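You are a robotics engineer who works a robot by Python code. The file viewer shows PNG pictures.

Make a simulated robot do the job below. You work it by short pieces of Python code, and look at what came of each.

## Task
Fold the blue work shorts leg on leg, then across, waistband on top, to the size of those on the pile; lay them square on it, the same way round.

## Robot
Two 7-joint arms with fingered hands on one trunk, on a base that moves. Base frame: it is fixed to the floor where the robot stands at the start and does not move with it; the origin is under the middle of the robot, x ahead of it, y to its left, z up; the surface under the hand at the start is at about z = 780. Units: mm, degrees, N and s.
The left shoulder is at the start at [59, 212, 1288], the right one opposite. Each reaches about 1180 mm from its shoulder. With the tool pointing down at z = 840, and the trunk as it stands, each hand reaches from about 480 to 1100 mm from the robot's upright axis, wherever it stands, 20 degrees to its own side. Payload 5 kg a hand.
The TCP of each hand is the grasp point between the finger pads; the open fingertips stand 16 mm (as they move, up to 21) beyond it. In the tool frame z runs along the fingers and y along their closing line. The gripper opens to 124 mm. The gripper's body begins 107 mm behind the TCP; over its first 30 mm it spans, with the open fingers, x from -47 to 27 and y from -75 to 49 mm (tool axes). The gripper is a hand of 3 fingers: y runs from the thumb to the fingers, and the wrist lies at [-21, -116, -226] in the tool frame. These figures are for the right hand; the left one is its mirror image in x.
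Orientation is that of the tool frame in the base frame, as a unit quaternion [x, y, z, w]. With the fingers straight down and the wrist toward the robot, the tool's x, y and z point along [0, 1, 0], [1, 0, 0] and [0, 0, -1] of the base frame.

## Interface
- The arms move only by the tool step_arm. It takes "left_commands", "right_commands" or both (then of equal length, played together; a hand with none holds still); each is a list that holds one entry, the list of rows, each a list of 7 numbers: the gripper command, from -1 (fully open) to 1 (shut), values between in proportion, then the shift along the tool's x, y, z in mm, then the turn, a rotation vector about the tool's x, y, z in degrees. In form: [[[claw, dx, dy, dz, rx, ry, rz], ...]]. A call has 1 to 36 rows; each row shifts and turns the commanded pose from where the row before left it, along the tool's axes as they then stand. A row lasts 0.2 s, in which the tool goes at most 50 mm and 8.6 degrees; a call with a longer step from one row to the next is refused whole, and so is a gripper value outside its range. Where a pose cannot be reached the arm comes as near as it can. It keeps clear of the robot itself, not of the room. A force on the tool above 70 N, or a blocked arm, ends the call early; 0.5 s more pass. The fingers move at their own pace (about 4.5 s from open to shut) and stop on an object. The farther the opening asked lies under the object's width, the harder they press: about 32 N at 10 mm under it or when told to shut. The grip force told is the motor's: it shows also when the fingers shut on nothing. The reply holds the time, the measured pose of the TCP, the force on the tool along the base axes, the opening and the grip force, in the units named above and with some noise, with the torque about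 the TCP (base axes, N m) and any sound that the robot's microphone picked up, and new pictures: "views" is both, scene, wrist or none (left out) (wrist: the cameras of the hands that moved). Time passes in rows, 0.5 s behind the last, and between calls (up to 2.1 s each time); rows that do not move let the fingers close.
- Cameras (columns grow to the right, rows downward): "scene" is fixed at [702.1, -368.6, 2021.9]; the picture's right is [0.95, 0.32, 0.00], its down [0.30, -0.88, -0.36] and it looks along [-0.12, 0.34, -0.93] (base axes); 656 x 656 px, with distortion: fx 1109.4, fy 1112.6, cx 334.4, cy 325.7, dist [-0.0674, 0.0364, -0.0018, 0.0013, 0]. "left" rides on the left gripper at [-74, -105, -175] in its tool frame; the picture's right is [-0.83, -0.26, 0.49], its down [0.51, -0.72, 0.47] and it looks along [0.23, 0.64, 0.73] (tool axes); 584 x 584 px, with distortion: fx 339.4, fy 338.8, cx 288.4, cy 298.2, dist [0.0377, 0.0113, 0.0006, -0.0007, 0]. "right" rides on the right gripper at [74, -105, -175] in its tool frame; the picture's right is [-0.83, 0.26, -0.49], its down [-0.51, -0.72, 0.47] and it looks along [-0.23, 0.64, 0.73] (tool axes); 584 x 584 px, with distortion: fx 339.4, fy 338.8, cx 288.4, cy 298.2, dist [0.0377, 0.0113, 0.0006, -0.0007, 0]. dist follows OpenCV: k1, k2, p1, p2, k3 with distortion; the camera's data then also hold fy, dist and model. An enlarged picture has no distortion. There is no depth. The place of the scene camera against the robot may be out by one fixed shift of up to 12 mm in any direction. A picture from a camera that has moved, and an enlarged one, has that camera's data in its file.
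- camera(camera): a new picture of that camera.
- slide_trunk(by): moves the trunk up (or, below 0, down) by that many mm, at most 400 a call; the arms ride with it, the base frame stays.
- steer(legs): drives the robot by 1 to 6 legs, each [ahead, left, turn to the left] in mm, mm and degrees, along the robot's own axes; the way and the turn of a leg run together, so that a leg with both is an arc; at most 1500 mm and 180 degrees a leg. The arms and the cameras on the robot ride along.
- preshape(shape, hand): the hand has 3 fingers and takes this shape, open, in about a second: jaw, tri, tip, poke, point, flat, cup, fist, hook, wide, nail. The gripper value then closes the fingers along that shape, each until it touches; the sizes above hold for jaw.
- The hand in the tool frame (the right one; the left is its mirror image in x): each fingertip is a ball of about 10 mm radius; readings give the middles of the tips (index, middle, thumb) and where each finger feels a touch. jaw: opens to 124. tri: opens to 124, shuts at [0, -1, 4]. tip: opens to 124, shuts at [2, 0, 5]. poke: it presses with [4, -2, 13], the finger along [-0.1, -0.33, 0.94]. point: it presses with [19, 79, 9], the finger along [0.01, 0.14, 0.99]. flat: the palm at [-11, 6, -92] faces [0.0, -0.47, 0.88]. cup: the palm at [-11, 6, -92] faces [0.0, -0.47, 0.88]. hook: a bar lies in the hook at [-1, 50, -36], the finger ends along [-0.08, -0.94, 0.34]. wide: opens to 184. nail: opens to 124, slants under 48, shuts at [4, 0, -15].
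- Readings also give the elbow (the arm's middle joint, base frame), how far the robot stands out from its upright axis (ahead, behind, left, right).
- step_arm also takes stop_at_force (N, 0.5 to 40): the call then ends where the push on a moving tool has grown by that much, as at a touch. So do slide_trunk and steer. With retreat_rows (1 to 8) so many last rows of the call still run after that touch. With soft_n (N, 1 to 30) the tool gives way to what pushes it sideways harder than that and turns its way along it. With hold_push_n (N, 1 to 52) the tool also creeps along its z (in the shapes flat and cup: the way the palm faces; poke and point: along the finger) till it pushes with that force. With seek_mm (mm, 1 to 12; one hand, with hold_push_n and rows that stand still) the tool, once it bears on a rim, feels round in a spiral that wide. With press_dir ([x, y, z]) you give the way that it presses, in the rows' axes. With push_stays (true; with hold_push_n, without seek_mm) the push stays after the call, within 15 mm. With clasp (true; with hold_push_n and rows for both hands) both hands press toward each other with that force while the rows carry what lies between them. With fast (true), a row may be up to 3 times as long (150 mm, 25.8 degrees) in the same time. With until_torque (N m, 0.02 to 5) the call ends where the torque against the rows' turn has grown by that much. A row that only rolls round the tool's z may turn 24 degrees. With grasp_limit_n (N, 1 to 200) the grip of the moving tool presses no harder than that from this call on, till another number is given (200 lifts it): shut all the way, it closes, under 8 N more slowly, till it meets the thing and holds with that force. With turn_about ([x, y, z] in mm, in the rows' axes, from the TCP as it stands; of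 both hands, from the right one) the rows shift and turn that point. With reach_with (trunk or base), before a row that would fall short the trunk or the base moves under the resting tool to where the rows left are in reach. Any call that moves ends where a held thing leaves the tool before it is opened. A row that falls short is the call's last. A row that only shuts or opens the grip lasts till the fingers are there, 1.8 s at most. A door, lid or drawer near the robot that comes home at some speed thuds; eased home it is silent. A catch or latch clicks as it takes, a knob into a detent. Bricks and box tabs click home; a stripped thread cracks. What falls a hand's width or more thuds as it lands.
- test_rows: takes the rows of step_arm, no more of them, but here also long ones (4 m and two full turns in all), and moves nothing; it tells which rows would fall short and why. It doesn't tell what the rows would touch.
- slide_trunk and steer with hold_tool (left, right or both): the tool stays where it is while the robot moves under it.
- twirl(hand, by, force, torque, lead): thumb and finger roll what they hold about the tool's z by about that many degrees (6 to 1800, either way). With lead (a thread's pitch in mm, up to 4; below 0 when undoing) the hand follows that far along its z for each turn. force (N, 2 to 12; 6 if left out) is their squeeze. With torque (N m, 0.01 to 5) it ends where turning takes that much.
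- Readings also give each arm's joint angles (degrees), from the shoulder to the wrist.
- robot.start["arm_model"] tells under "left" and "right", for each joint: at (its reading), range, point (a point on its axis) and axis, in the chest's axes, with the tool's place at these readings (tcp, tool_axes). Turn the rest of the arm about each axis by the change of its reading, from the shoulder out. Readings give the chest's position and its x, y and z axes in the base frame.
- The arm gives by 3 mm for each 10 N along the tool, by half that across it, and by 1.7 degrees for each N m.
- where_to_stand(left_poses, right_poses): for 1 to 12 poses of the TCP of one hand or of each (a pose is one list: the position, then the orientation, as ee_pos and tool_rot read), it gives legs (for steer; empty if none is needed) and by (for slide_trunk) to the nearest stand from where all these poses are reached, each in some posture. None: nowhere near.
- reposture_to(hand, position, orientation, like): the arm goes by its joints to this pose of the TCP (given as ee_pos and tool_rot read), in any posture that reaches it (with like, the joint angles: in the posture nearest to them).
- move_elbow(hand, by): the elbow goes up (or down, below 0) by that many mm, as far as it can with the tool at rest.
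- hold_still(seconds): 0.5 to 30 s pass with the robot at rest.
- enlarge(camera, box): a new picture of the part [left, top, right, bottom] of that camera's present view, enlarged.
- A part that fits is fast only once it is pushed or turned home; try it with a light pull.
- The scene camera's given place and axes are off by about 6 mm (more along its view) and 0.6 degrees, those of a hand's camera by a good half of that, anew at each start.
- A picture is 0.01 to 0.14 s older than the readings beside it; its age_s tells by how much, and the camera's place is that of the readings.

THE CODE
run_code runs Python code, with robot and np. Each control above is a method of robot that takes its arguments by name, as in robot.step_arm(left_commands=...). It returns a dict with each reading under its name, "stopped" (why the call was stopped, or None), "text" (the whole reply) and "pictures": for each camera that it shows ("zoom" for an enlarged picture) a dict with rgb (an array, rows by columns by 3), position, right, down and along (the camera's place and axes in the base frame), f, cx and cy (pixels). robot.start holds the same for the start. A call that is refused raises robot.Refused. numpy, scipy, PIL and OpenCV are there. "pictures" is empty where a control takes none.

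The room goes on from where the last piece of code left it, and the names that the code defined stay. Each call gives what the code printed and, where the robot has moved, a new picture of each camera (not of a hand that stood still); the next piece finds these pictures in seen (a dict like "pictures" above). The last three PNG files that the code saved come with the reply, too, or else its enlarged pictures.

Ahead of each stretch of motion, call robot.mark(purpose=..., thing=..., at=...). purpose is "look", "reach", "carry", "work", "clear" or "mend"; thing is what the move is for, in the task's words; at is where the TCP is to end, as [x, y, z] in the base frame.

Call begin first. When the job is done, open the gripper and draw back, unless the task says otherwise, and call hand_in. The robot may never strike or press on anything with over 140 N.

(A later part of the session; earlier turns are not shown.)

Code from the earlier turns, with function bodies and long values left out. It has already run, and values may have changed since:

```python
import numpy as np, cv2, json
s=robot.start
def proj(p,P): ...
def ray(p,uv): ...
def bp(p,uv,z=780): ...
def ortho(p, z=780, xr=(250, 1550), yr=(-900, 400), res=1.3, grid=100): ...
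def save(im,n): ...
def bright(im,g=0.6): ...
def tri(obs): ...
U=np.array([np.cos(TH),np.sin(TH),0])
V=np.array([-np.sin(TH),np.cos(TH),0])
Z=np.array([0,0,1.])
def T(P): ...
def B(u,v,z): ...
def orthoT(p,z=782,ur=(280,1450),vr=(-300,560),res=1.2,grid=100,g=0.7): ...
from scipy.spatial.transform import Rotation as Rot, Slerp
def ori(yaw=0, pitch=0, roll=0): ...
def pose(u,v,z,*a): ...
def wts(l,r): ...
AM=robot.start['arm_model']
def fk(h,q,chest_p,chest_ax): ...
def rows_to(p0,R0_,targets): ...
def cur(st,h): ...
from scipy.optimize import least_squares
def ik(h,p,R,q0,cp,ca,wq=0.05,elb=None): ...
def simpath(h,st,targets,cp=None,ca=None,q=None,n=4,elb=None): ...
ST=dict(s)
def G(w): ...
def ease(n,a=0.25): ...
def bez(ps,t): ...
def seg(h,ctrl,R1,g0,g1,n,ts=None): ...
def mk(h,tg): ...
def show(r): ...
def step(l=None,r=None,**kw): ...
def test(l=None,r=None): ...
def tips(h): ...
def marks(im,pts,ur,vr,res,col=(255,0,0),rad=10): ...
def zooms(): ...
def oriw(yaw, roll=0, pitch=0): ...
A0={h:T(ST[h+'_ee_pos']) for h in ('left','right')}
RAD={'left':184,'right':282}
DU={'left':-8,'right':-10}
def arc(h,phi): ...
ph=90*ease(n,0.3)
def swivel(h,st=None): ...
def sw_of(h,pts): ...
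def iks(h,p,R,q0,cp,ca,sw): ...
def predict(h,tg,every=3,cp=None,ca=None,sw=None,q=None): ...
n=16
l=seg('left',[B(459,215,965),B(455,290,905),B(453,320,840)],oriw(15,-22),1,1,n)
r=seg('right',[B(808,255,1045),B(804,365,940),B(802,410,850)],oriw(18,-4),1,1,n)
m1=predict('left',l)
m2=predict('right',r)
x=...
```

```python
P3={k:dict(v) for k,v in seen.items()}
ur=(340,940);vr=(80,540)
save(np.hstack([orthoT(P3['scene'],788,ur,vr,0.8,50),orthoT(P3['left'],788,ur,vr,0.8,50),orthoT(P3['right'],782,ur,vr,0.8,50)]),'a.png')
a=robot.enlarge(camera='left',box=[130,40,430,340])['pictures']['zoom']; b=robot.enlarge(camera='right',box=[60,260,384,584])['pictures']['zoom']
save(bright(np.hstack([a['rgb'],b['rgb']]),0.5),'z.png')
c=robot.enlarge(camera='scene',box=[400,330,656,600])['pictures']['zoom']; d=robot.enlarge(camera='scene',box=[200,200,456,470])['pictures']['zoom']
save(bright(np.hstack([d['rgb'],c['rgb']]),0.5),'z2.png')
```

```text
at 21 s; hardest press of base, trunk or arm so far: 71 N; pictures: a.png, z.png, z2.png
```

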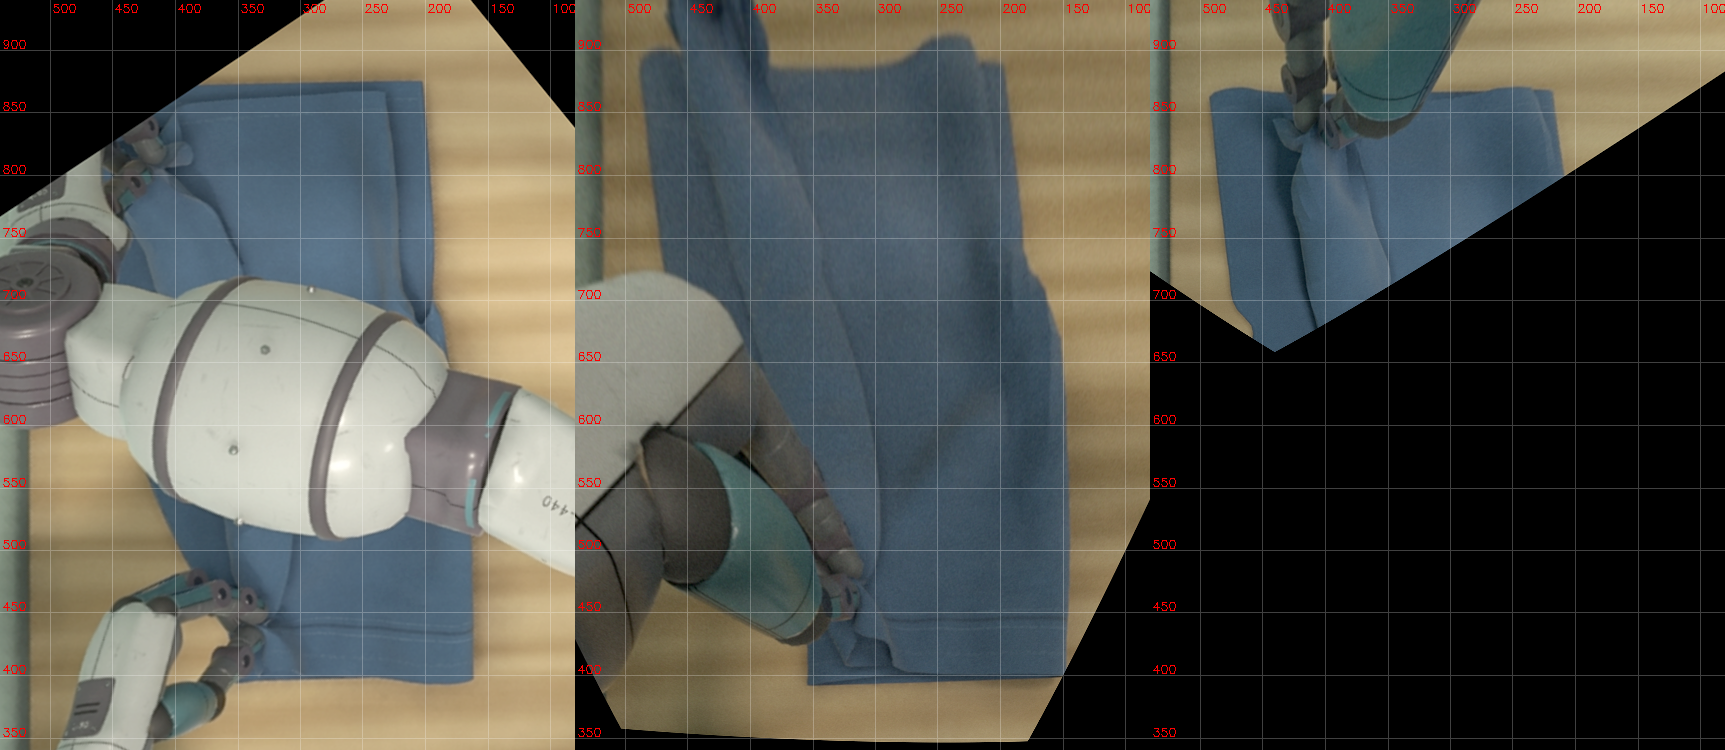

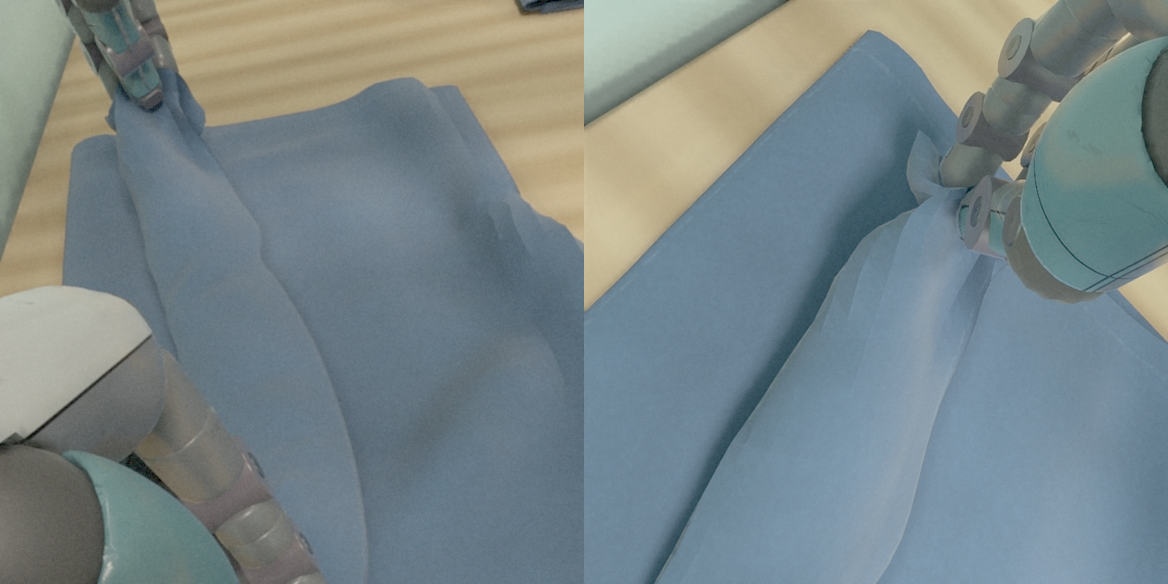

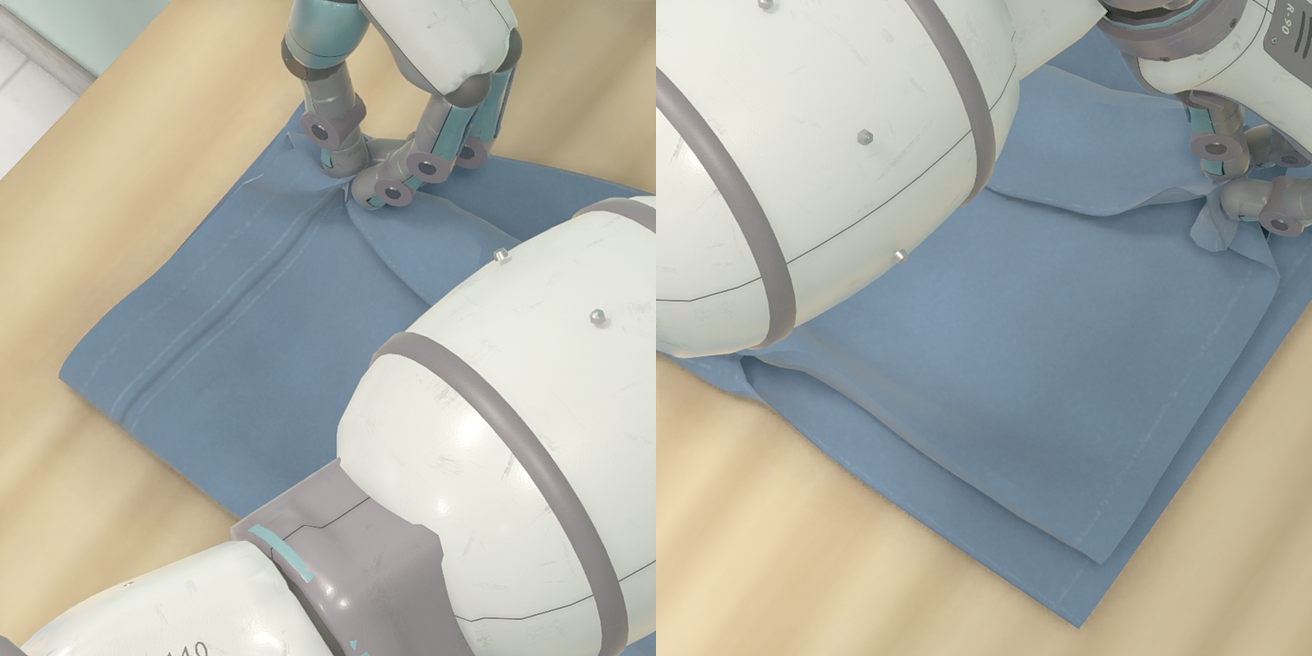

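```python
n=6
l=seg('left',[B(451,325,818)],oriw(18,-28),1,1,n)
r=seg('right',[B(805,414,815)],oriw(24,-14),1,1,n)
# open in place, the outer tips carrying the corners back out
for k,w in enumerate([20,30,40,46,46,46,46,46]):
    d=min(k+1,7)*2.0
    l.append((G(w),l[n-1][1]+l[n-1][2].apply([0,-d,0]),l[n-1][2]))
    r.append((G(w),r[n-1][1]+d*U,r[n-1][2]))
m1=predict('left',l,5,sw=28); m2=predict('right',r,5); print(m1,m2)
x=test(l,r)
if 'every row is in reach' in x['text'] and max(m1,m2)<506:
    robot.mark(purpose='work',thing='blue work shorts (lay leg on leg and let go)',at=r[-1][1].tolist())
    x=step(l,r); print(swivel('left')); zooms()
```

```text
left [452.4 320.4 837.8] e 0.0 sw 28 elb [-58.8 407.1 849.5] wr [ 335.9  397.1 1050.5] q4,6 [128.7 -84.9] maxv 499
left [451. 325. 818.] e 0.0 sw 28 elb [-71.5 399.5 847.7] wr [ 334.3  417.2 1024.4] q4,6 [125.7 -82.1] maxv 492
left [441.5 322.3 819.5] e 0.0 sw 28 elb [-80.3 396.2 847.4] wr [ 324.8  414.5 1025.8] q4,6 [127.  -82.3] maxv 488
left [437.7 321.2 820. ] e 0.0 sw 28 elb [-83.8 394.9 847.4] wr [ 321.   413.4 1026.4] q4,6 [127.5 -82.4] maxv 487
right [802.7 409.3 845.3] e 0.0 sw 76 elb [ 561.7  -45.4 1125.5] wr [ 698.5  372.9 1074.5] q4,6 [63.6 71.3] maxv 482
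right [805. 414. 815.] e 0.0 sw 76 elb [ 544.3   -1.5 1122.1] wr [ 707.9  403.9 1049.9] q4,6 [53.5 71.4] maxv 500
right [815. 414. 815.] e 0.0 sw 76 elb [ 542.9    3.7 1124.2] wr [ 717.9  403.9 1049.9] q4,6 [51.3 70.3] maxv 500
right [819. 414. 815.] e 0.0 sw 76 elb [ 542.2    5.9 1125.1] wr [ 721.9  403.9 1049.9] q4,6 [50.3 69.8] maxv 500
499.0563770142413 500.49185969273145
left_commands 14 max step 4.5 1.4
right_commands 14 max step 6.9 2.3
every row is in reach
t 24.2 stopped None
left uvz [436.9 320.4 820.1] F [ 0.  -0.1  0.1] open 44.0 grip 0.0 elbow [-75.  357.8 833.1] q [ 17.7  18.5  -2.  127.5  37.2 -85.4  24.5]
   tips [[471.0, 320.0, 815.0], [462.0, 339.0, 805.0], [405.0, 310.0, 822.0]]
right uvz [818.5 414.1 815.1] F [0.1 0.4 0.4] open 43.8 grip 0.0 elbow [ 545.1    5.7 1132.2] q [  93.1    1.3  -85.4   50.2 -139.9   69.  -129.2]
   tips [[844.0, 433.0, 805.0], [856.0, 412.0, 810.0], [788.0, 400.0, 815.0]]
chest [40.1, -1.5, 1296.3] [1.4, 0.7, -0.1]
left joints allow a turn about the tool's z of: [220.0, -50.0]
right joints allow a turn about the tool's z of: [40.0, -30.0]
hardest press of base, trunk or arm so far: 71 N
stops so far: 1
22.152567411275022
at 24 s; hardest press of base, trunk or arm so far: 71 N; pictures: scene, right, left, z.png
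```

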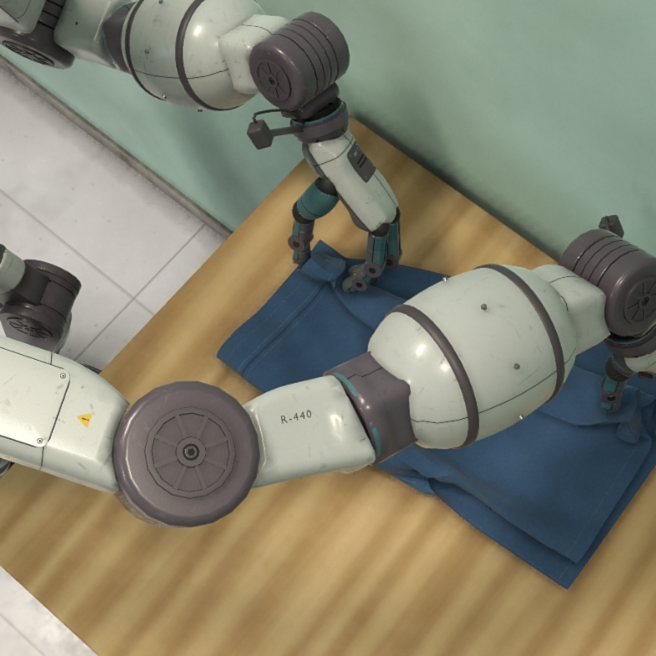

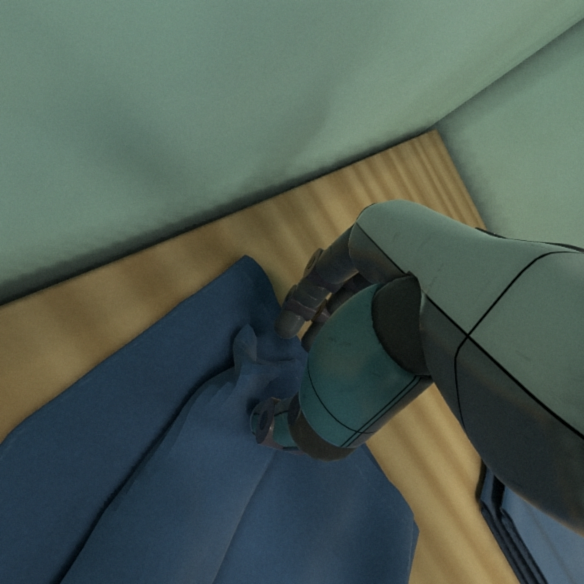

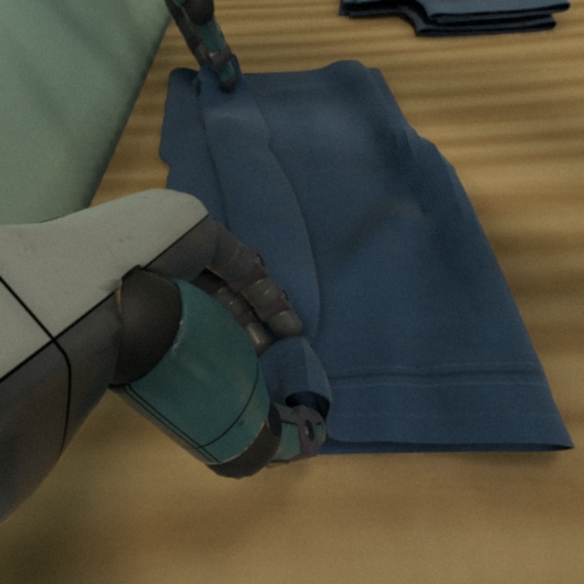

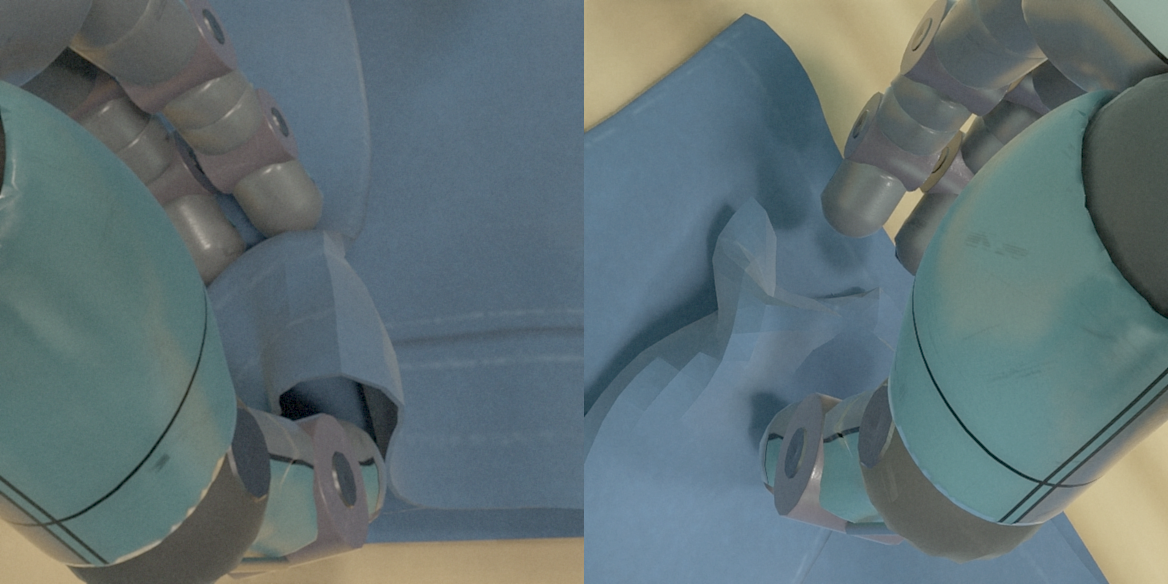

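```python
n=9
l=seg('left',[B(437,320,870),B(470,290,885),B(500,260,885)],oriw(10,0),G(46),G(46),n)
r=seg('right',[B(818,412,870),B(795,350,890),B(770,300,890)],oriw(24,5),G(46),G(46),n)
m1=predict('left',l,4,sw=25); m2=predict('right',r,4); print(m1,m2)
x=test(l,r)
if 'every row is in reach' in x['text'] and max(m1,m2)<506:
    robot.mark(purpose='clear',thing='blue work shorts',at=r[-1][1].tolist())
    x=step(l,r); print(swivel('left'))
    P4={k:robot.camera(camera=k)['pictures'][k] for k in ('scene','left','right')}
    ur=(340,940);vr=(80,540)
    save(np.hstack([orthoT(P4['scene'],790,ur,vr,0.8,50),orthoT(P4['left'],790,ur,vr,0.8,50),orthoT(P4['right'],784,ur,vr,0.8,50)]),'a.png')
```

```text
left [437.2 320.1 827.4] e 0.0 sw 25 elb [-76.9 378.  840.2] wr [ 319.8  408.6 1035. ] q4,6 [128.6 -84.9] maxv 479
left [462.3 296.5 875. ] e 0.0 sw 25 elb [-12.7 400.8 845.4] wr [ 346.2  338.3 1097.5] q4,6 [133.5 -93.6] maxv 493
left [500. 260. 885.] e 0.0 sw 25 elb [ 51.1 396.6 849.4] wr [ 382.3  260.9 1110.5] q4,6 [131.9 -98. ] maxv 489
right [818.2 413.3 823.1] e 0.0 sw 78 elb [ 549.3   -1.8 1134.7] wr [ 722.4  398.8 1058.3] q4,6 [52.1 69.2] maxv 497
right [799.6 365.8 877.6] e 0.0 sw 78 elb [ 582.9 -113.3 1142.6] wr [ 703.1  311.6 1106.6] q4,6 [74.7 69.5] maxv 424
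right [770. 300. 890.] e 0.0 sw 78 elb [ 582.3 -219.  1132.1] wr [ 672.9  214.  1108.8] q4,6 [91.7 66.3] maxv 345
494.06037415750836 496.58588793413077
left_commands 9 max step 16.9 4.0
right_commands 9 max step 23.3 2.6
every row is in reach
t 26.5 stopped None
left uvz [501.2 260.7 885.1] F [ 0.1  0.1 -0.1] open 44.2 grip 0.2 elbow [ 51.4 384.9 844.9] q [ 34.4  17.8 -26.7 131.5   9.3 -98.3  24.7]
   tips [[536.0, 258.0, 880.0], [530.0, 281.0, 880.0], [468.0, 255.0, 882.0]]
right uvz [770.  299.6 889.6] F [ 0.1 -0.3 -0.3] open 43.8 grip 0.1 elbow [ 577.6 -218.4 1120.9] q [  88.9   28.4  -78.8   91.6 -143.5   67.3 -113.8]
   tips [[796.0, 321.0, 886.0], [807.0, 299.0, 885.0], [739.0, 286.0, 884.0]]
chest [40.2, -1.7, 1296.8] [1.4, 0.7, -0.1]
left joints allow a turn about the tool's z of: [140.0, -80.0]
right joints allow a turn about the tool's z of: [310.0, -40.0]
hardest press of base, trunk or arm so far: 71 N
stops so far: 1
23.163608938015724
at 26 s; hardest press of base, trunk or arm so far: 71 N; pictures: scene, right, left, a.png
```

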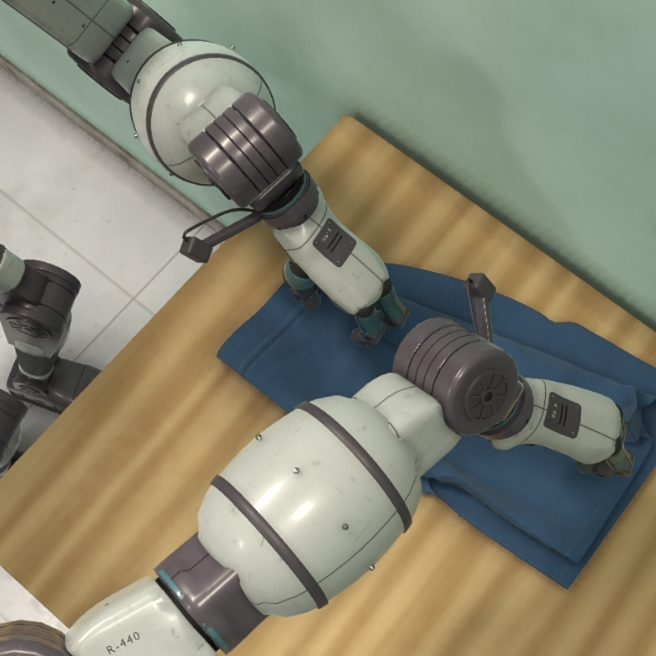

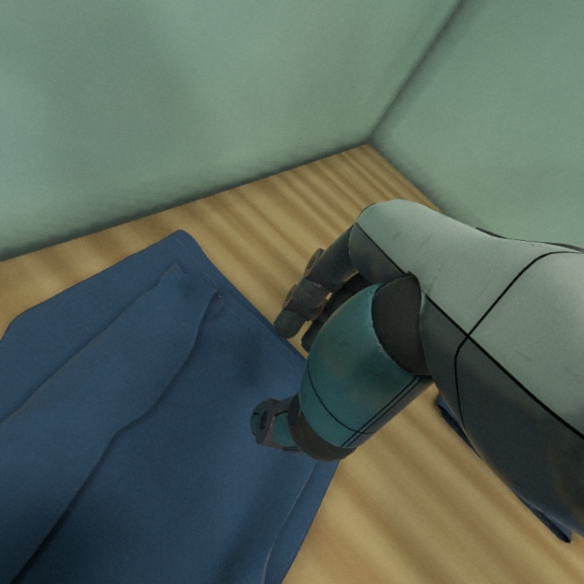

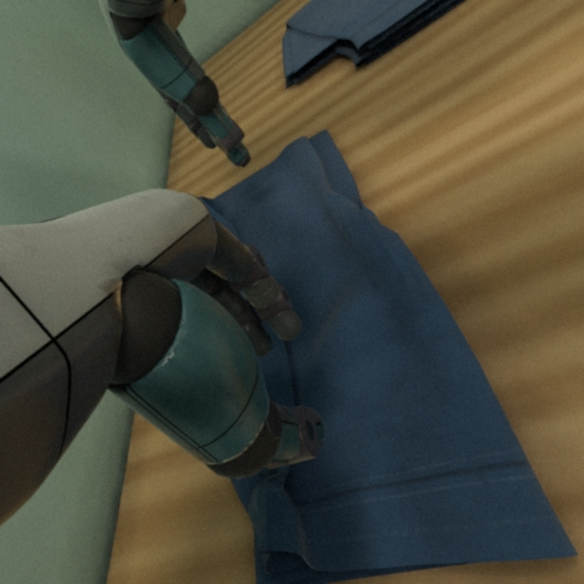

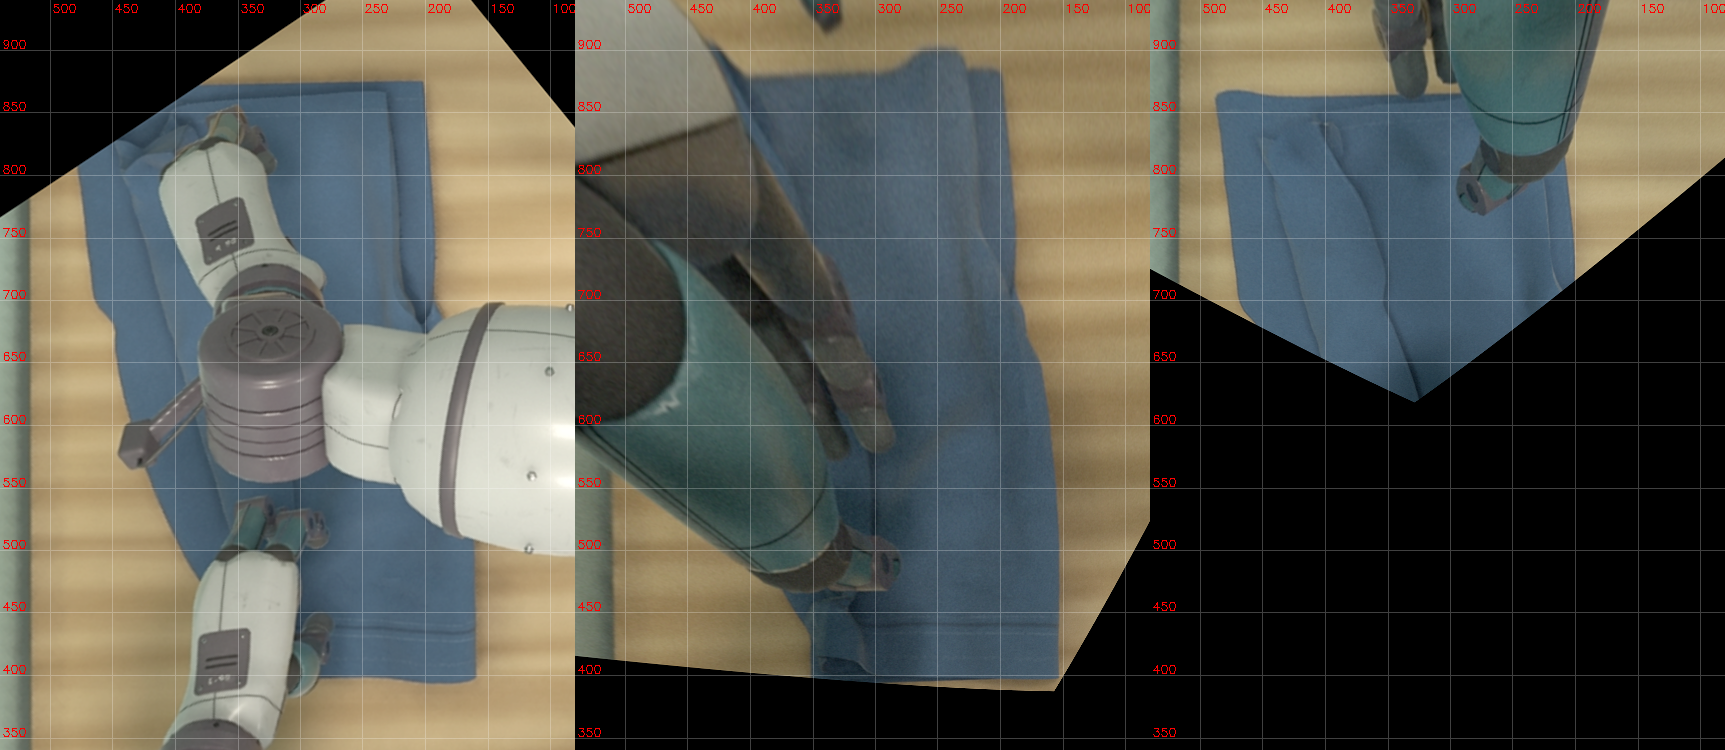

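```python
def enl(c,b): return robot.enlarge(camera=c,box=b)['pictures']['zoom']
def stretch(im,hi=None):
    f=im.astype(float); hi=np.percentile(f[...,2],97) if hi is None else hi
    return (255*np.clip(f/hi,0,1)**0.9).astype(np.uint8)
a=enl('right',[0,200,300,500]); b=enl('left',[200,420,364,584])
save(np.hstack([stretch(a['rgb']),stretch(b['rgb'])]),'z.png')
c=enl('scene',[500,310,656,466]); d=enl('scene',[370,240,570,440])
save(np.hstack([stretch(d['rgb'],150),stretch(c['rgb'],150)]),'z2.png')
```

```text
at 26 s; hardest press of base, trunk or arm so far: 71 N; pictures: z.png, z2.png
```

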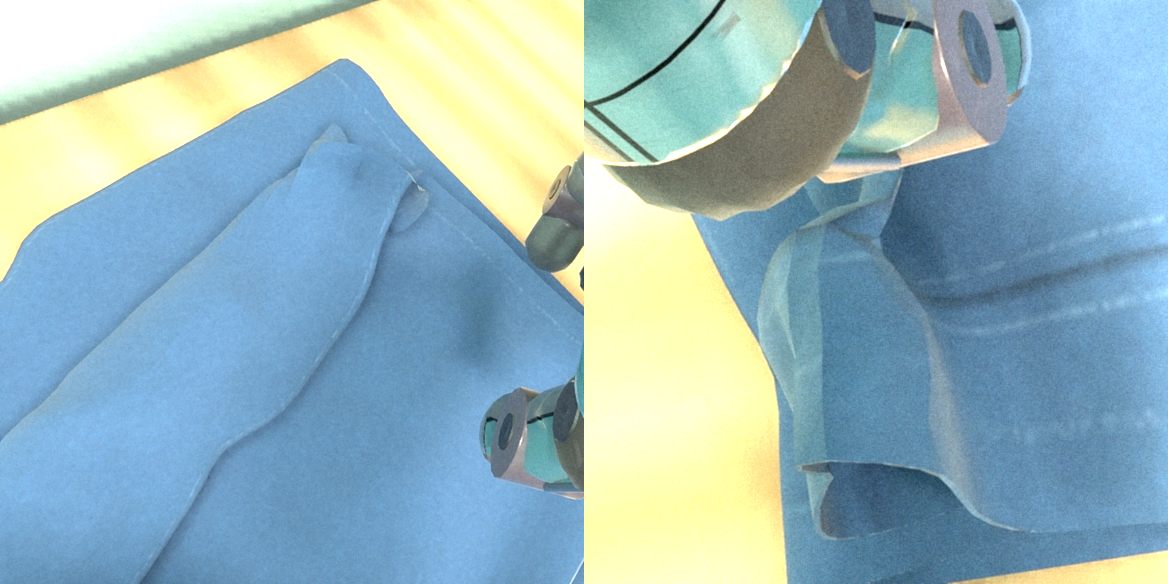

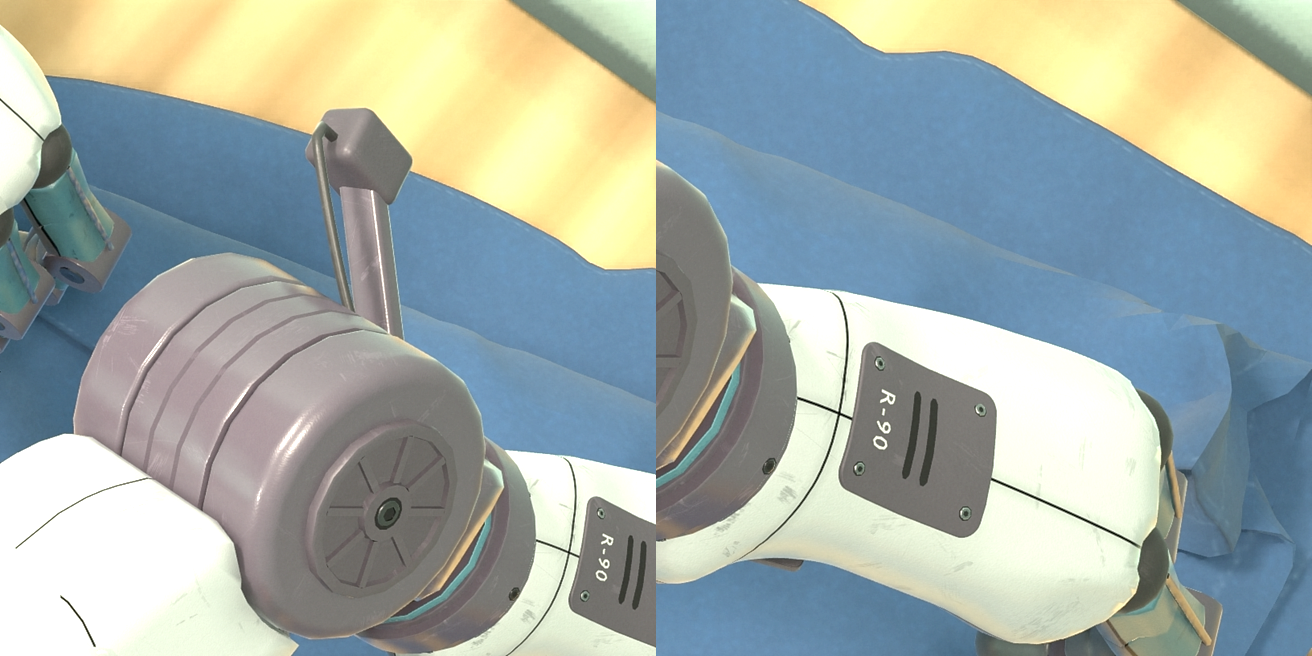

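```python
OL=oriw(8,8,-2); OR=oriw(15,10,-2)
for sw in (15,23,30):
    predict('left',[(0,B(565,285,800),OL),(0,B(552,350,800),OL),(0,B(540,410,800),OL)],1,sw=sw)
predict('right',[(0,B(762,350,800),OR),(0,B(735,468,800),OR)],1)
for h,O,t in (('left',OL,[[-9,50,4.5],[16,50,5.3],[0,-51,3]]),('right',OR,[[9,60,4.5],[-16,60,5.3],[0,-61,3]])):
    print(h,T(O.apply(t)))
```

```text
left [565. 285. 800.] e 0.0 sw 15 elb [ 64.6 321.3 828.5] wr [ 455.2  259.1 1028.1] q4,6 [116.9 -88.1] maxv 413
left [552. 350. 800.] e 0.0 sw 15 elb [ 47.  331.7 828.1] wr [ 442.2  324.1 1028.1] q4,6 [117.2 -86.5] maxv 424
left [540. 410. 800.] e 0.0 sw 15 elb [ 36.8 340.7 829.1] wr [ 430.2  384.1 1028. ] q4,6 [116.4 -85.2] maxv 456
left [565. 285. 800.] e 0.0 sw 23 elb [ 68.4 370.9 843.4] wr [ 455.2  259.1 1028.1] q4,6 [116.9 -88.1] maxv 463
left [552. 350. 800.] e 0.0 sw 23 elb [ 43.9 381.5 842.9] wr [ 442.2  324.1 1028.1] q4,6 [117.2 -85.9] maxv 473
left [540. 410. 800.] e 0.0 sw 23 elb [ 27.4 389.3 843.9] wr [ 430.2  384.1 1028.1] q4,6 [116.4 -84.1] maxv 481
left [565. 285. 800.] e 0.0 sw 30 elb [ 74.5 412.2 861.1] wr [ 455.2  259.1 1028.1] q4,6 [116.9 -87.7] maxv 504
left [552. 350. 800.] e 0.0 sw 30 elb [ 44.2 423.4 860.7] wr [ 442.2  324.1 1028.1] q4,6 [117.2 -85.1] maxv 515
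left [540. 410. 800.] e 0.0 sw 30 elb [ 22.3 430.7 861.6] wr [ 430.2  384.1 1028.1] q4,6 [116.4 -82.9] maxv 523
right [762. 350. 800.] e 0.0 sw 76 elb [ 563.6 -164.4 1082.7] wr [ 663.3  262.3 1017.4] q4,6 [81.8 62.8] maxv 384
right [735. 468. 800.] e 0.0 sw 76 elb [ 548.7  -47.3 1093.4] wr [ 636.3  380.3 1017.4] q4,6 [68.5 62.5] maxv 502
left [[ 50.6  -1.1  -6.5]
 [ 47.1  23.5  -3.8]
 [-50.6  -6.9  -2.2]]
right [[ 55.4  24.9  -2.3]
 [ 61.9   1.3  -7.3]
 [-59.  -15.4  -3.6]]
at 26 s; hardest press of base, trunk or arm so far: 71 N; pictures: none, as the robot has not moved
```

```python
OL=oriw(8,8,0.5); OR=oriw(15,10,0)
n=10
l=seg('left',[B(555,275,880),B(563,281,822)],OL,G(46),G(80),n)
r=seg('right',[B(765,335,880),B(762,345,816)],OR,G(46),G(100),n)
l+= [l[-1]]*1; r+=[r[-1]]*1
x=test(l,r)
if 'every row is in reach' in x['text']:
    robot.mark(purpose='mend',thing='blue work shorts (turned-back side edge)',at=B(762,345,797).tolist())
    x=step(l,r); print(swivel('left'))
    pl,Rl=cur(ST,'left'); pr,Rr=cur(ST,'right')
    P5={k:robot.camera(camera=k)['pictures'][k] for k in ('scene','left','right')}
    ur=(400,900);vr=(200,540)
    tp=list(tips('left'))+list(tips('right'))
    save(np.hstack([marks(orthoT(P5[k],z,ur,vr,0.6,50),tp,ur,vr,0.6) for k,z in (('scene',790),('left',790),('right',785))]),'a.png')
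```

```text
left_commands 11 max step 12.5 1.0
right_commands 11 max step 13.5 1.3
every row is in reach
t 29.2 stopped None
left uvz [562.3 280.4 821.7] F [-0.4  0.3 -0.2] open 79.0 grip 0.1 elbow [ 68.8 390.6 851. ] q [ 36.9  18.  -32.  119.7   2.6 -88.3  21.4]
   tips [[612.0, 279.0, 816.0], [610.0, 303.0, 821.0], [512.0, 274.0, 816.0]]
right uvz [761.9 345.5 816.5] F [ 0.1 -0.2 -0.3] open 100.3 grip 0.1 elbow [ 558.1 -173.5 1073.1] q [  83.3   22.1  -79.2   84.4 -152.2   65.2 -101.3]
   tips [[818.0, 370.0, 816.0], [823.0, 346.0, 812.0], [703.0, 331.0, 811.0]]
chest [40.0, -1.5, 1296.8] [1.3, 0.7, -0.1]
left joints allow a turn about the tool's z of: [90.0, -50.0]
right joints allow a turn about the tool's z of: [130.0, -50.0]
hardest press of base, trunk or arm so far: 71 N
stops so far: 1
25.868933348589138
at 29 s; hardest press of base, trunk or arm so far: 71 N; pictures: scene, right, left, a.png
```

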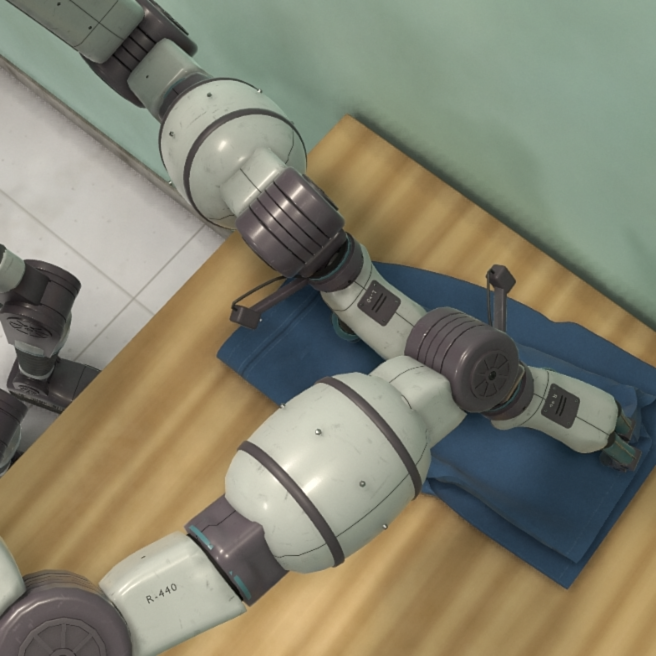

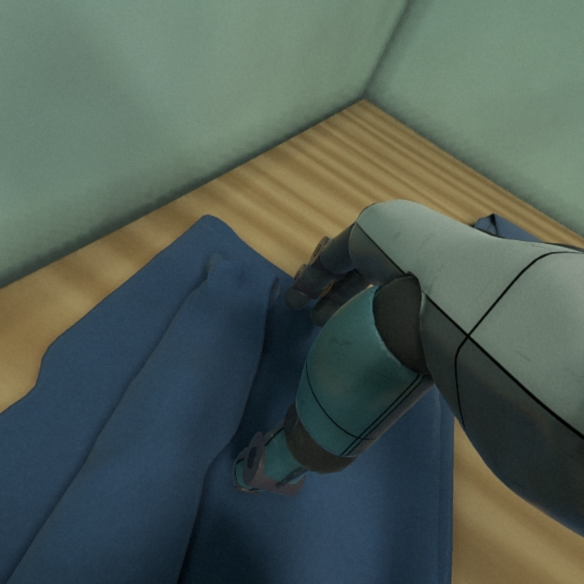

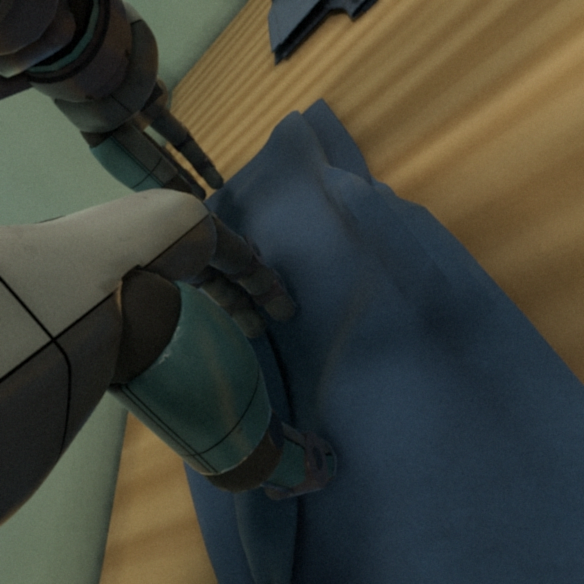

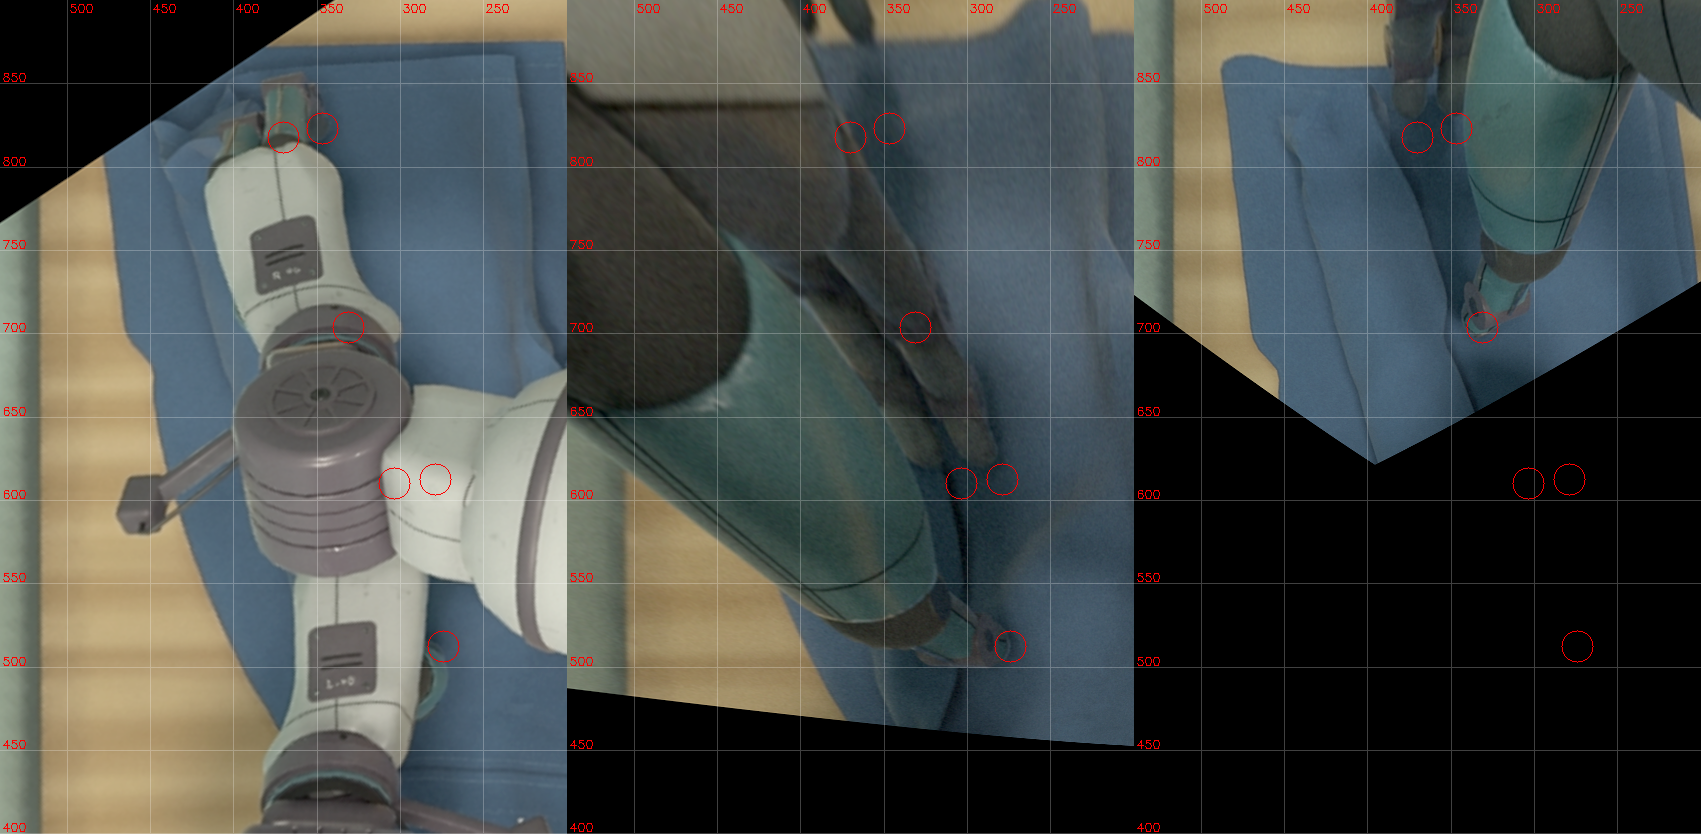

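```python
robot.mark(purpose='mend',thing='blue work shorts (turned-back side edge)',at=B(762,347,797).tolist())
x=robot.move_elbow(hand='left',by=-25); ST.update(x); print(T(x['left_elbow']),swivel('left'))
OL=oriw(8,3,0); 
pl,Rl=cur(ST,'left'); pr,Rr=cur(ST,'right')
l=seg('left',[pl-6*Z],OL,G(80),G(80),2,ts=[0.5,1]); r=seg('right',[pr-6*Z+2*V],Rr,G(100),G(100),2,ts=[0.5,1])
l+=[l[-1]]*7; r+=[r[-1]]*7
x=step(l,r,hold_push_n=2); print(swivel('left')); zooms()
```

```text
[ 62.2 325.9 829. ] 15.564519512626141
t 32.4 stopped None
left uvz [562.3 280.5 808.8] F [0.  0.  0.2] open 79.0 grip 0.1 elbow [ 55.8 323.5 827. ] q [ 31.7  10.3 -22.5 118.5   3.  -86.7  12.3]
   tips [[612.0, 278.0, 803.0], [610.0, 303.0, 805.0], [512.0, 273.0, 805.0]]
right uvz [761.5 348.8 802.4] F [ 0.  -0.3 -0.2] open 100.3 grip 0.1 elbow [ 555.6 -169.2 1067. ] q [  82.7   21.5  -79.6   83.1 -153.    64.2 -100.9]
   tips [[817.0, 373.0, 802.0], [823.0, 349.0, 798.0], [703.0, 334.0, 797.0]]
chest [40.0, -1.5, 1296.6] [1.3, 0.7, -0.1]
left_mean force: [0.08, -0.17, 0.08]
right_mean force: [-0.03, -0.25, -0.23]
left joints allow a turn about the tool's z of: [90.0, -40.0]
right joints allow a turn about the tool's z of: [120.0, -50.0]
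hardest press of base, trunk or arm so far: 71 N
stops so far: 1
14.808332138220496
at 32 s; hardest press of base, trunk or arm so far: 71 N; pictures: scene, right, left, z.png
```

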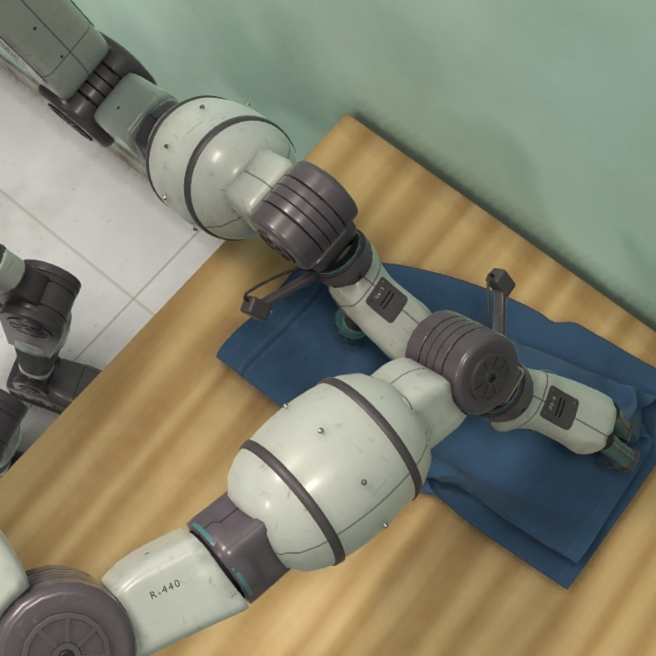

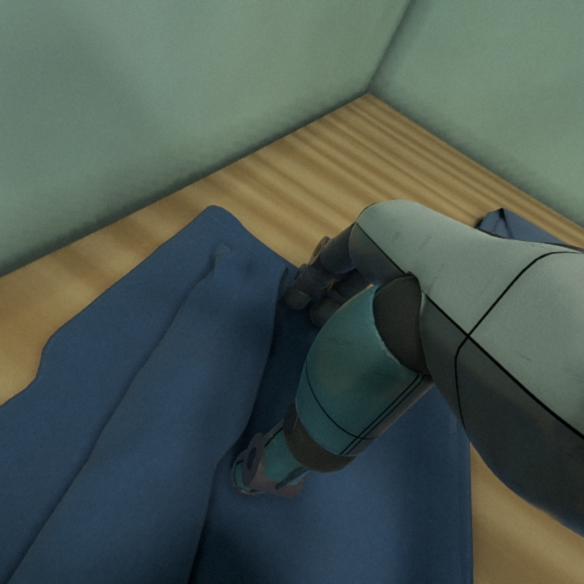

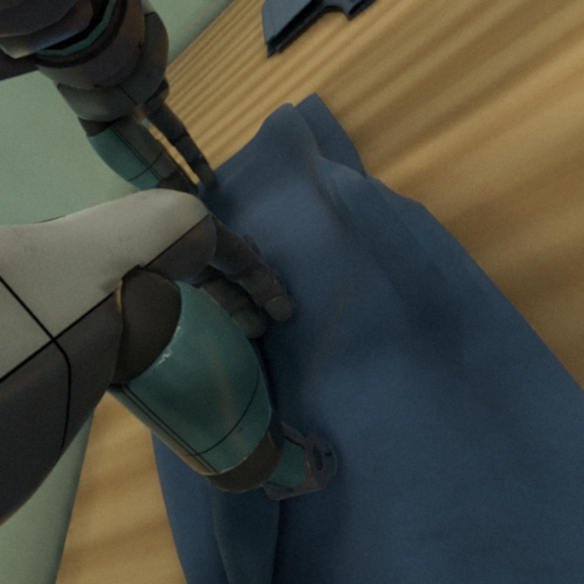

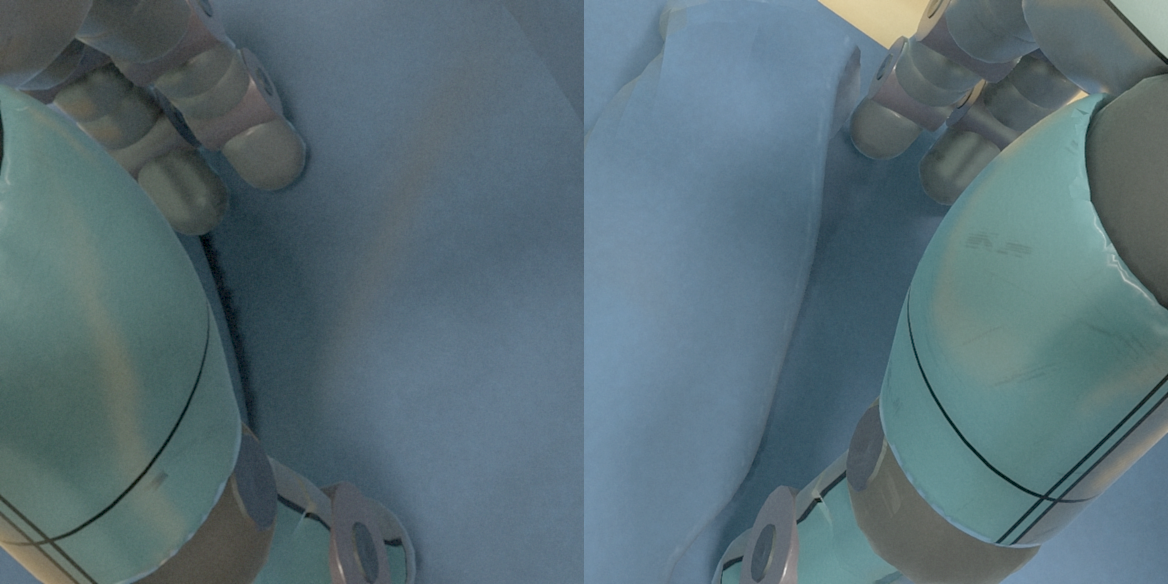

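```python
l=[(G(80),)+cur(ST,'left')]*9; r=[(G(100),)+cur(ST,'right')]*9
x=step(l,r,hold_push_n=2); print(swivel('left'))
```

```text
t 34.7 stopped None
left uvz [562.8 280.5 802.7] F [-0.2 -0.2  0.9] open 79.9 grip 0.1 elbow [ 52.8 322.3 827.1] q [ 31.4  10.3 -22.6 118.    2.9 -85.8  12.3]
   tips [[614.0, 280.0, 797.0], [610.0, 303.0, 799.0], [513.0, 274.0, 798.0]]
right uvz [761.2 349.5 795.8] F [-0.3 -0.7  1.9] open 99.7 grip 0.0 elbow [ 554.6 -166.4 1065. ] q [  82.4   21.2  -79.8   82.4 -153.2   63.6 -100.9]
   tips [[817.0, 374.0, 795.0], [822.0, 350.0, 791.0], [703.0, 335.0, 790.0]]
chest [39.7, -1.7, 1296.8] [1.3, 0.7, -0.1]
left_mean force: [0.01, -0.08, 0.36]
right_mean force: [-0.09, -0.3, 0.36]
left joints allow a turn about the tool's z of: [90.0, -40.0]
right joints allow a turn about the tool's z of: [120.0, -50.0]
hardest press of base, trunk or arm so far: 71 N
stops so far: 1
14.777857081032371
at 35 s; hardest press of base, trunk or arm so far: 71 N; pictures: scene, right, left
```

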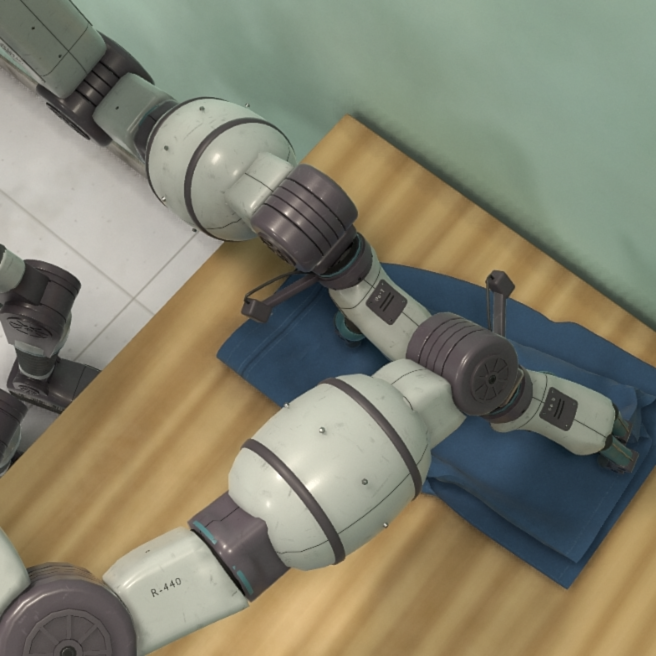

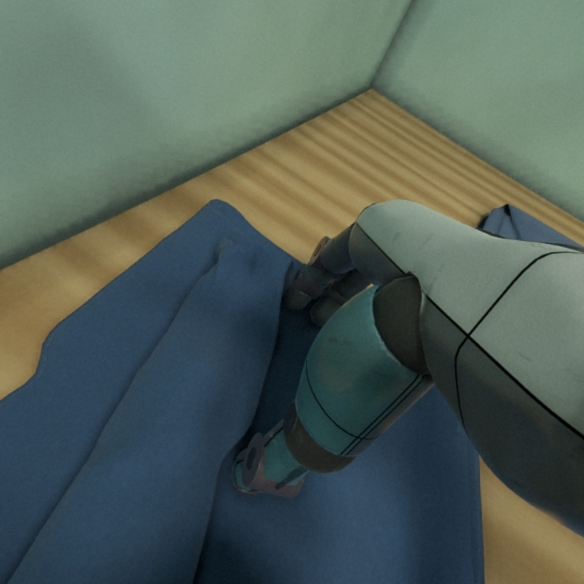

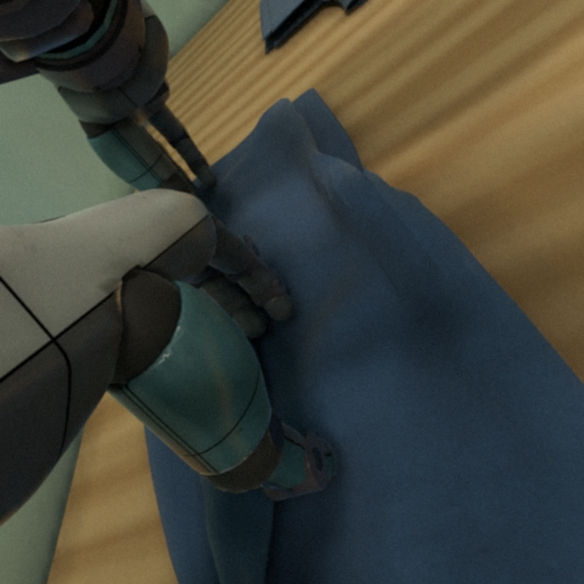

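```python
pl,Rl=cur(ST,'left'); pr,Rr=cur(ST,'right')
dl=-0.17*U+0.985*V; dr=-0.2*U+0.98*V
ds=[0,8,20,33,46,59,70,78]
l=[(G(80),pl+2.0*Z+d*dl,Rl) for d in ds]; r=[(G(100),pr+2.6*Z+d*dr,Rr) for d in ds]
robot.mark(purpose='mend',thing='blue work shorts (brush the side edge flat)',at=r[-1][1].tolist())
x=step(l,r); print(swivel('left'))
def three(ur=(340,940),vr=(130,540),res=0.75,zs=(788,788,782),tp=True):
    P={k:robot.camera(camera=k)['pictures'][k] for k in ('scene','left','right')}
    t=list(tips('left'))+list(tips('right')) if tp else []
    save(np.hstack([marks(orthoT(P[k],z,ur,vr,res,50),t,ur,vr,res) for k,z in zip(('scene','left','right'),zs)]),'a.png'); return P
P6=three()
```

```text
t 36.8 stopped None
left uvz [549.5 358.2 804.2] F [ 0.4 -0.1 -0.1] open 80.5 grip 0.1 elbow [ 33.4 379.  840.2] q [ 31.7  17.3 -17.3 117.8  11.4 -83.7  10.5]
   tips [[601.0, 357.0, 799.0], [597.0, 381.0, 801.0], [499.0, 352.0, 800.0]]
right uvz [746.7 426.3 798.1] F [-0.1 -1.   0.2] open 99.2 grip 0.1 elbow [ 550.5  -91.7 1072. ] q [  84.9   12.4  -82.1   74.4 -153.    63.9  -98.9]
   tips [[802.0, 451.0, 798.0], [808.0, 427.0, 794.0], [688.0, 412.0, 792.0]]
chest [40.4, -1.3, 1295.9] [1.4, 0.7, -0.1]
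left joints allow a turn about the tool's z of: [90.0, -40.0]
right joints allow a turn about the tool's z of: [90.0, -50.0]
hardest press of base, trunk or arm so far: 71 N
stops so far: 1
21.92749381658544
at 37 s; hardest press of base, trunk or arm so far: 71 N; pictures: scene, right, left, a.png
```

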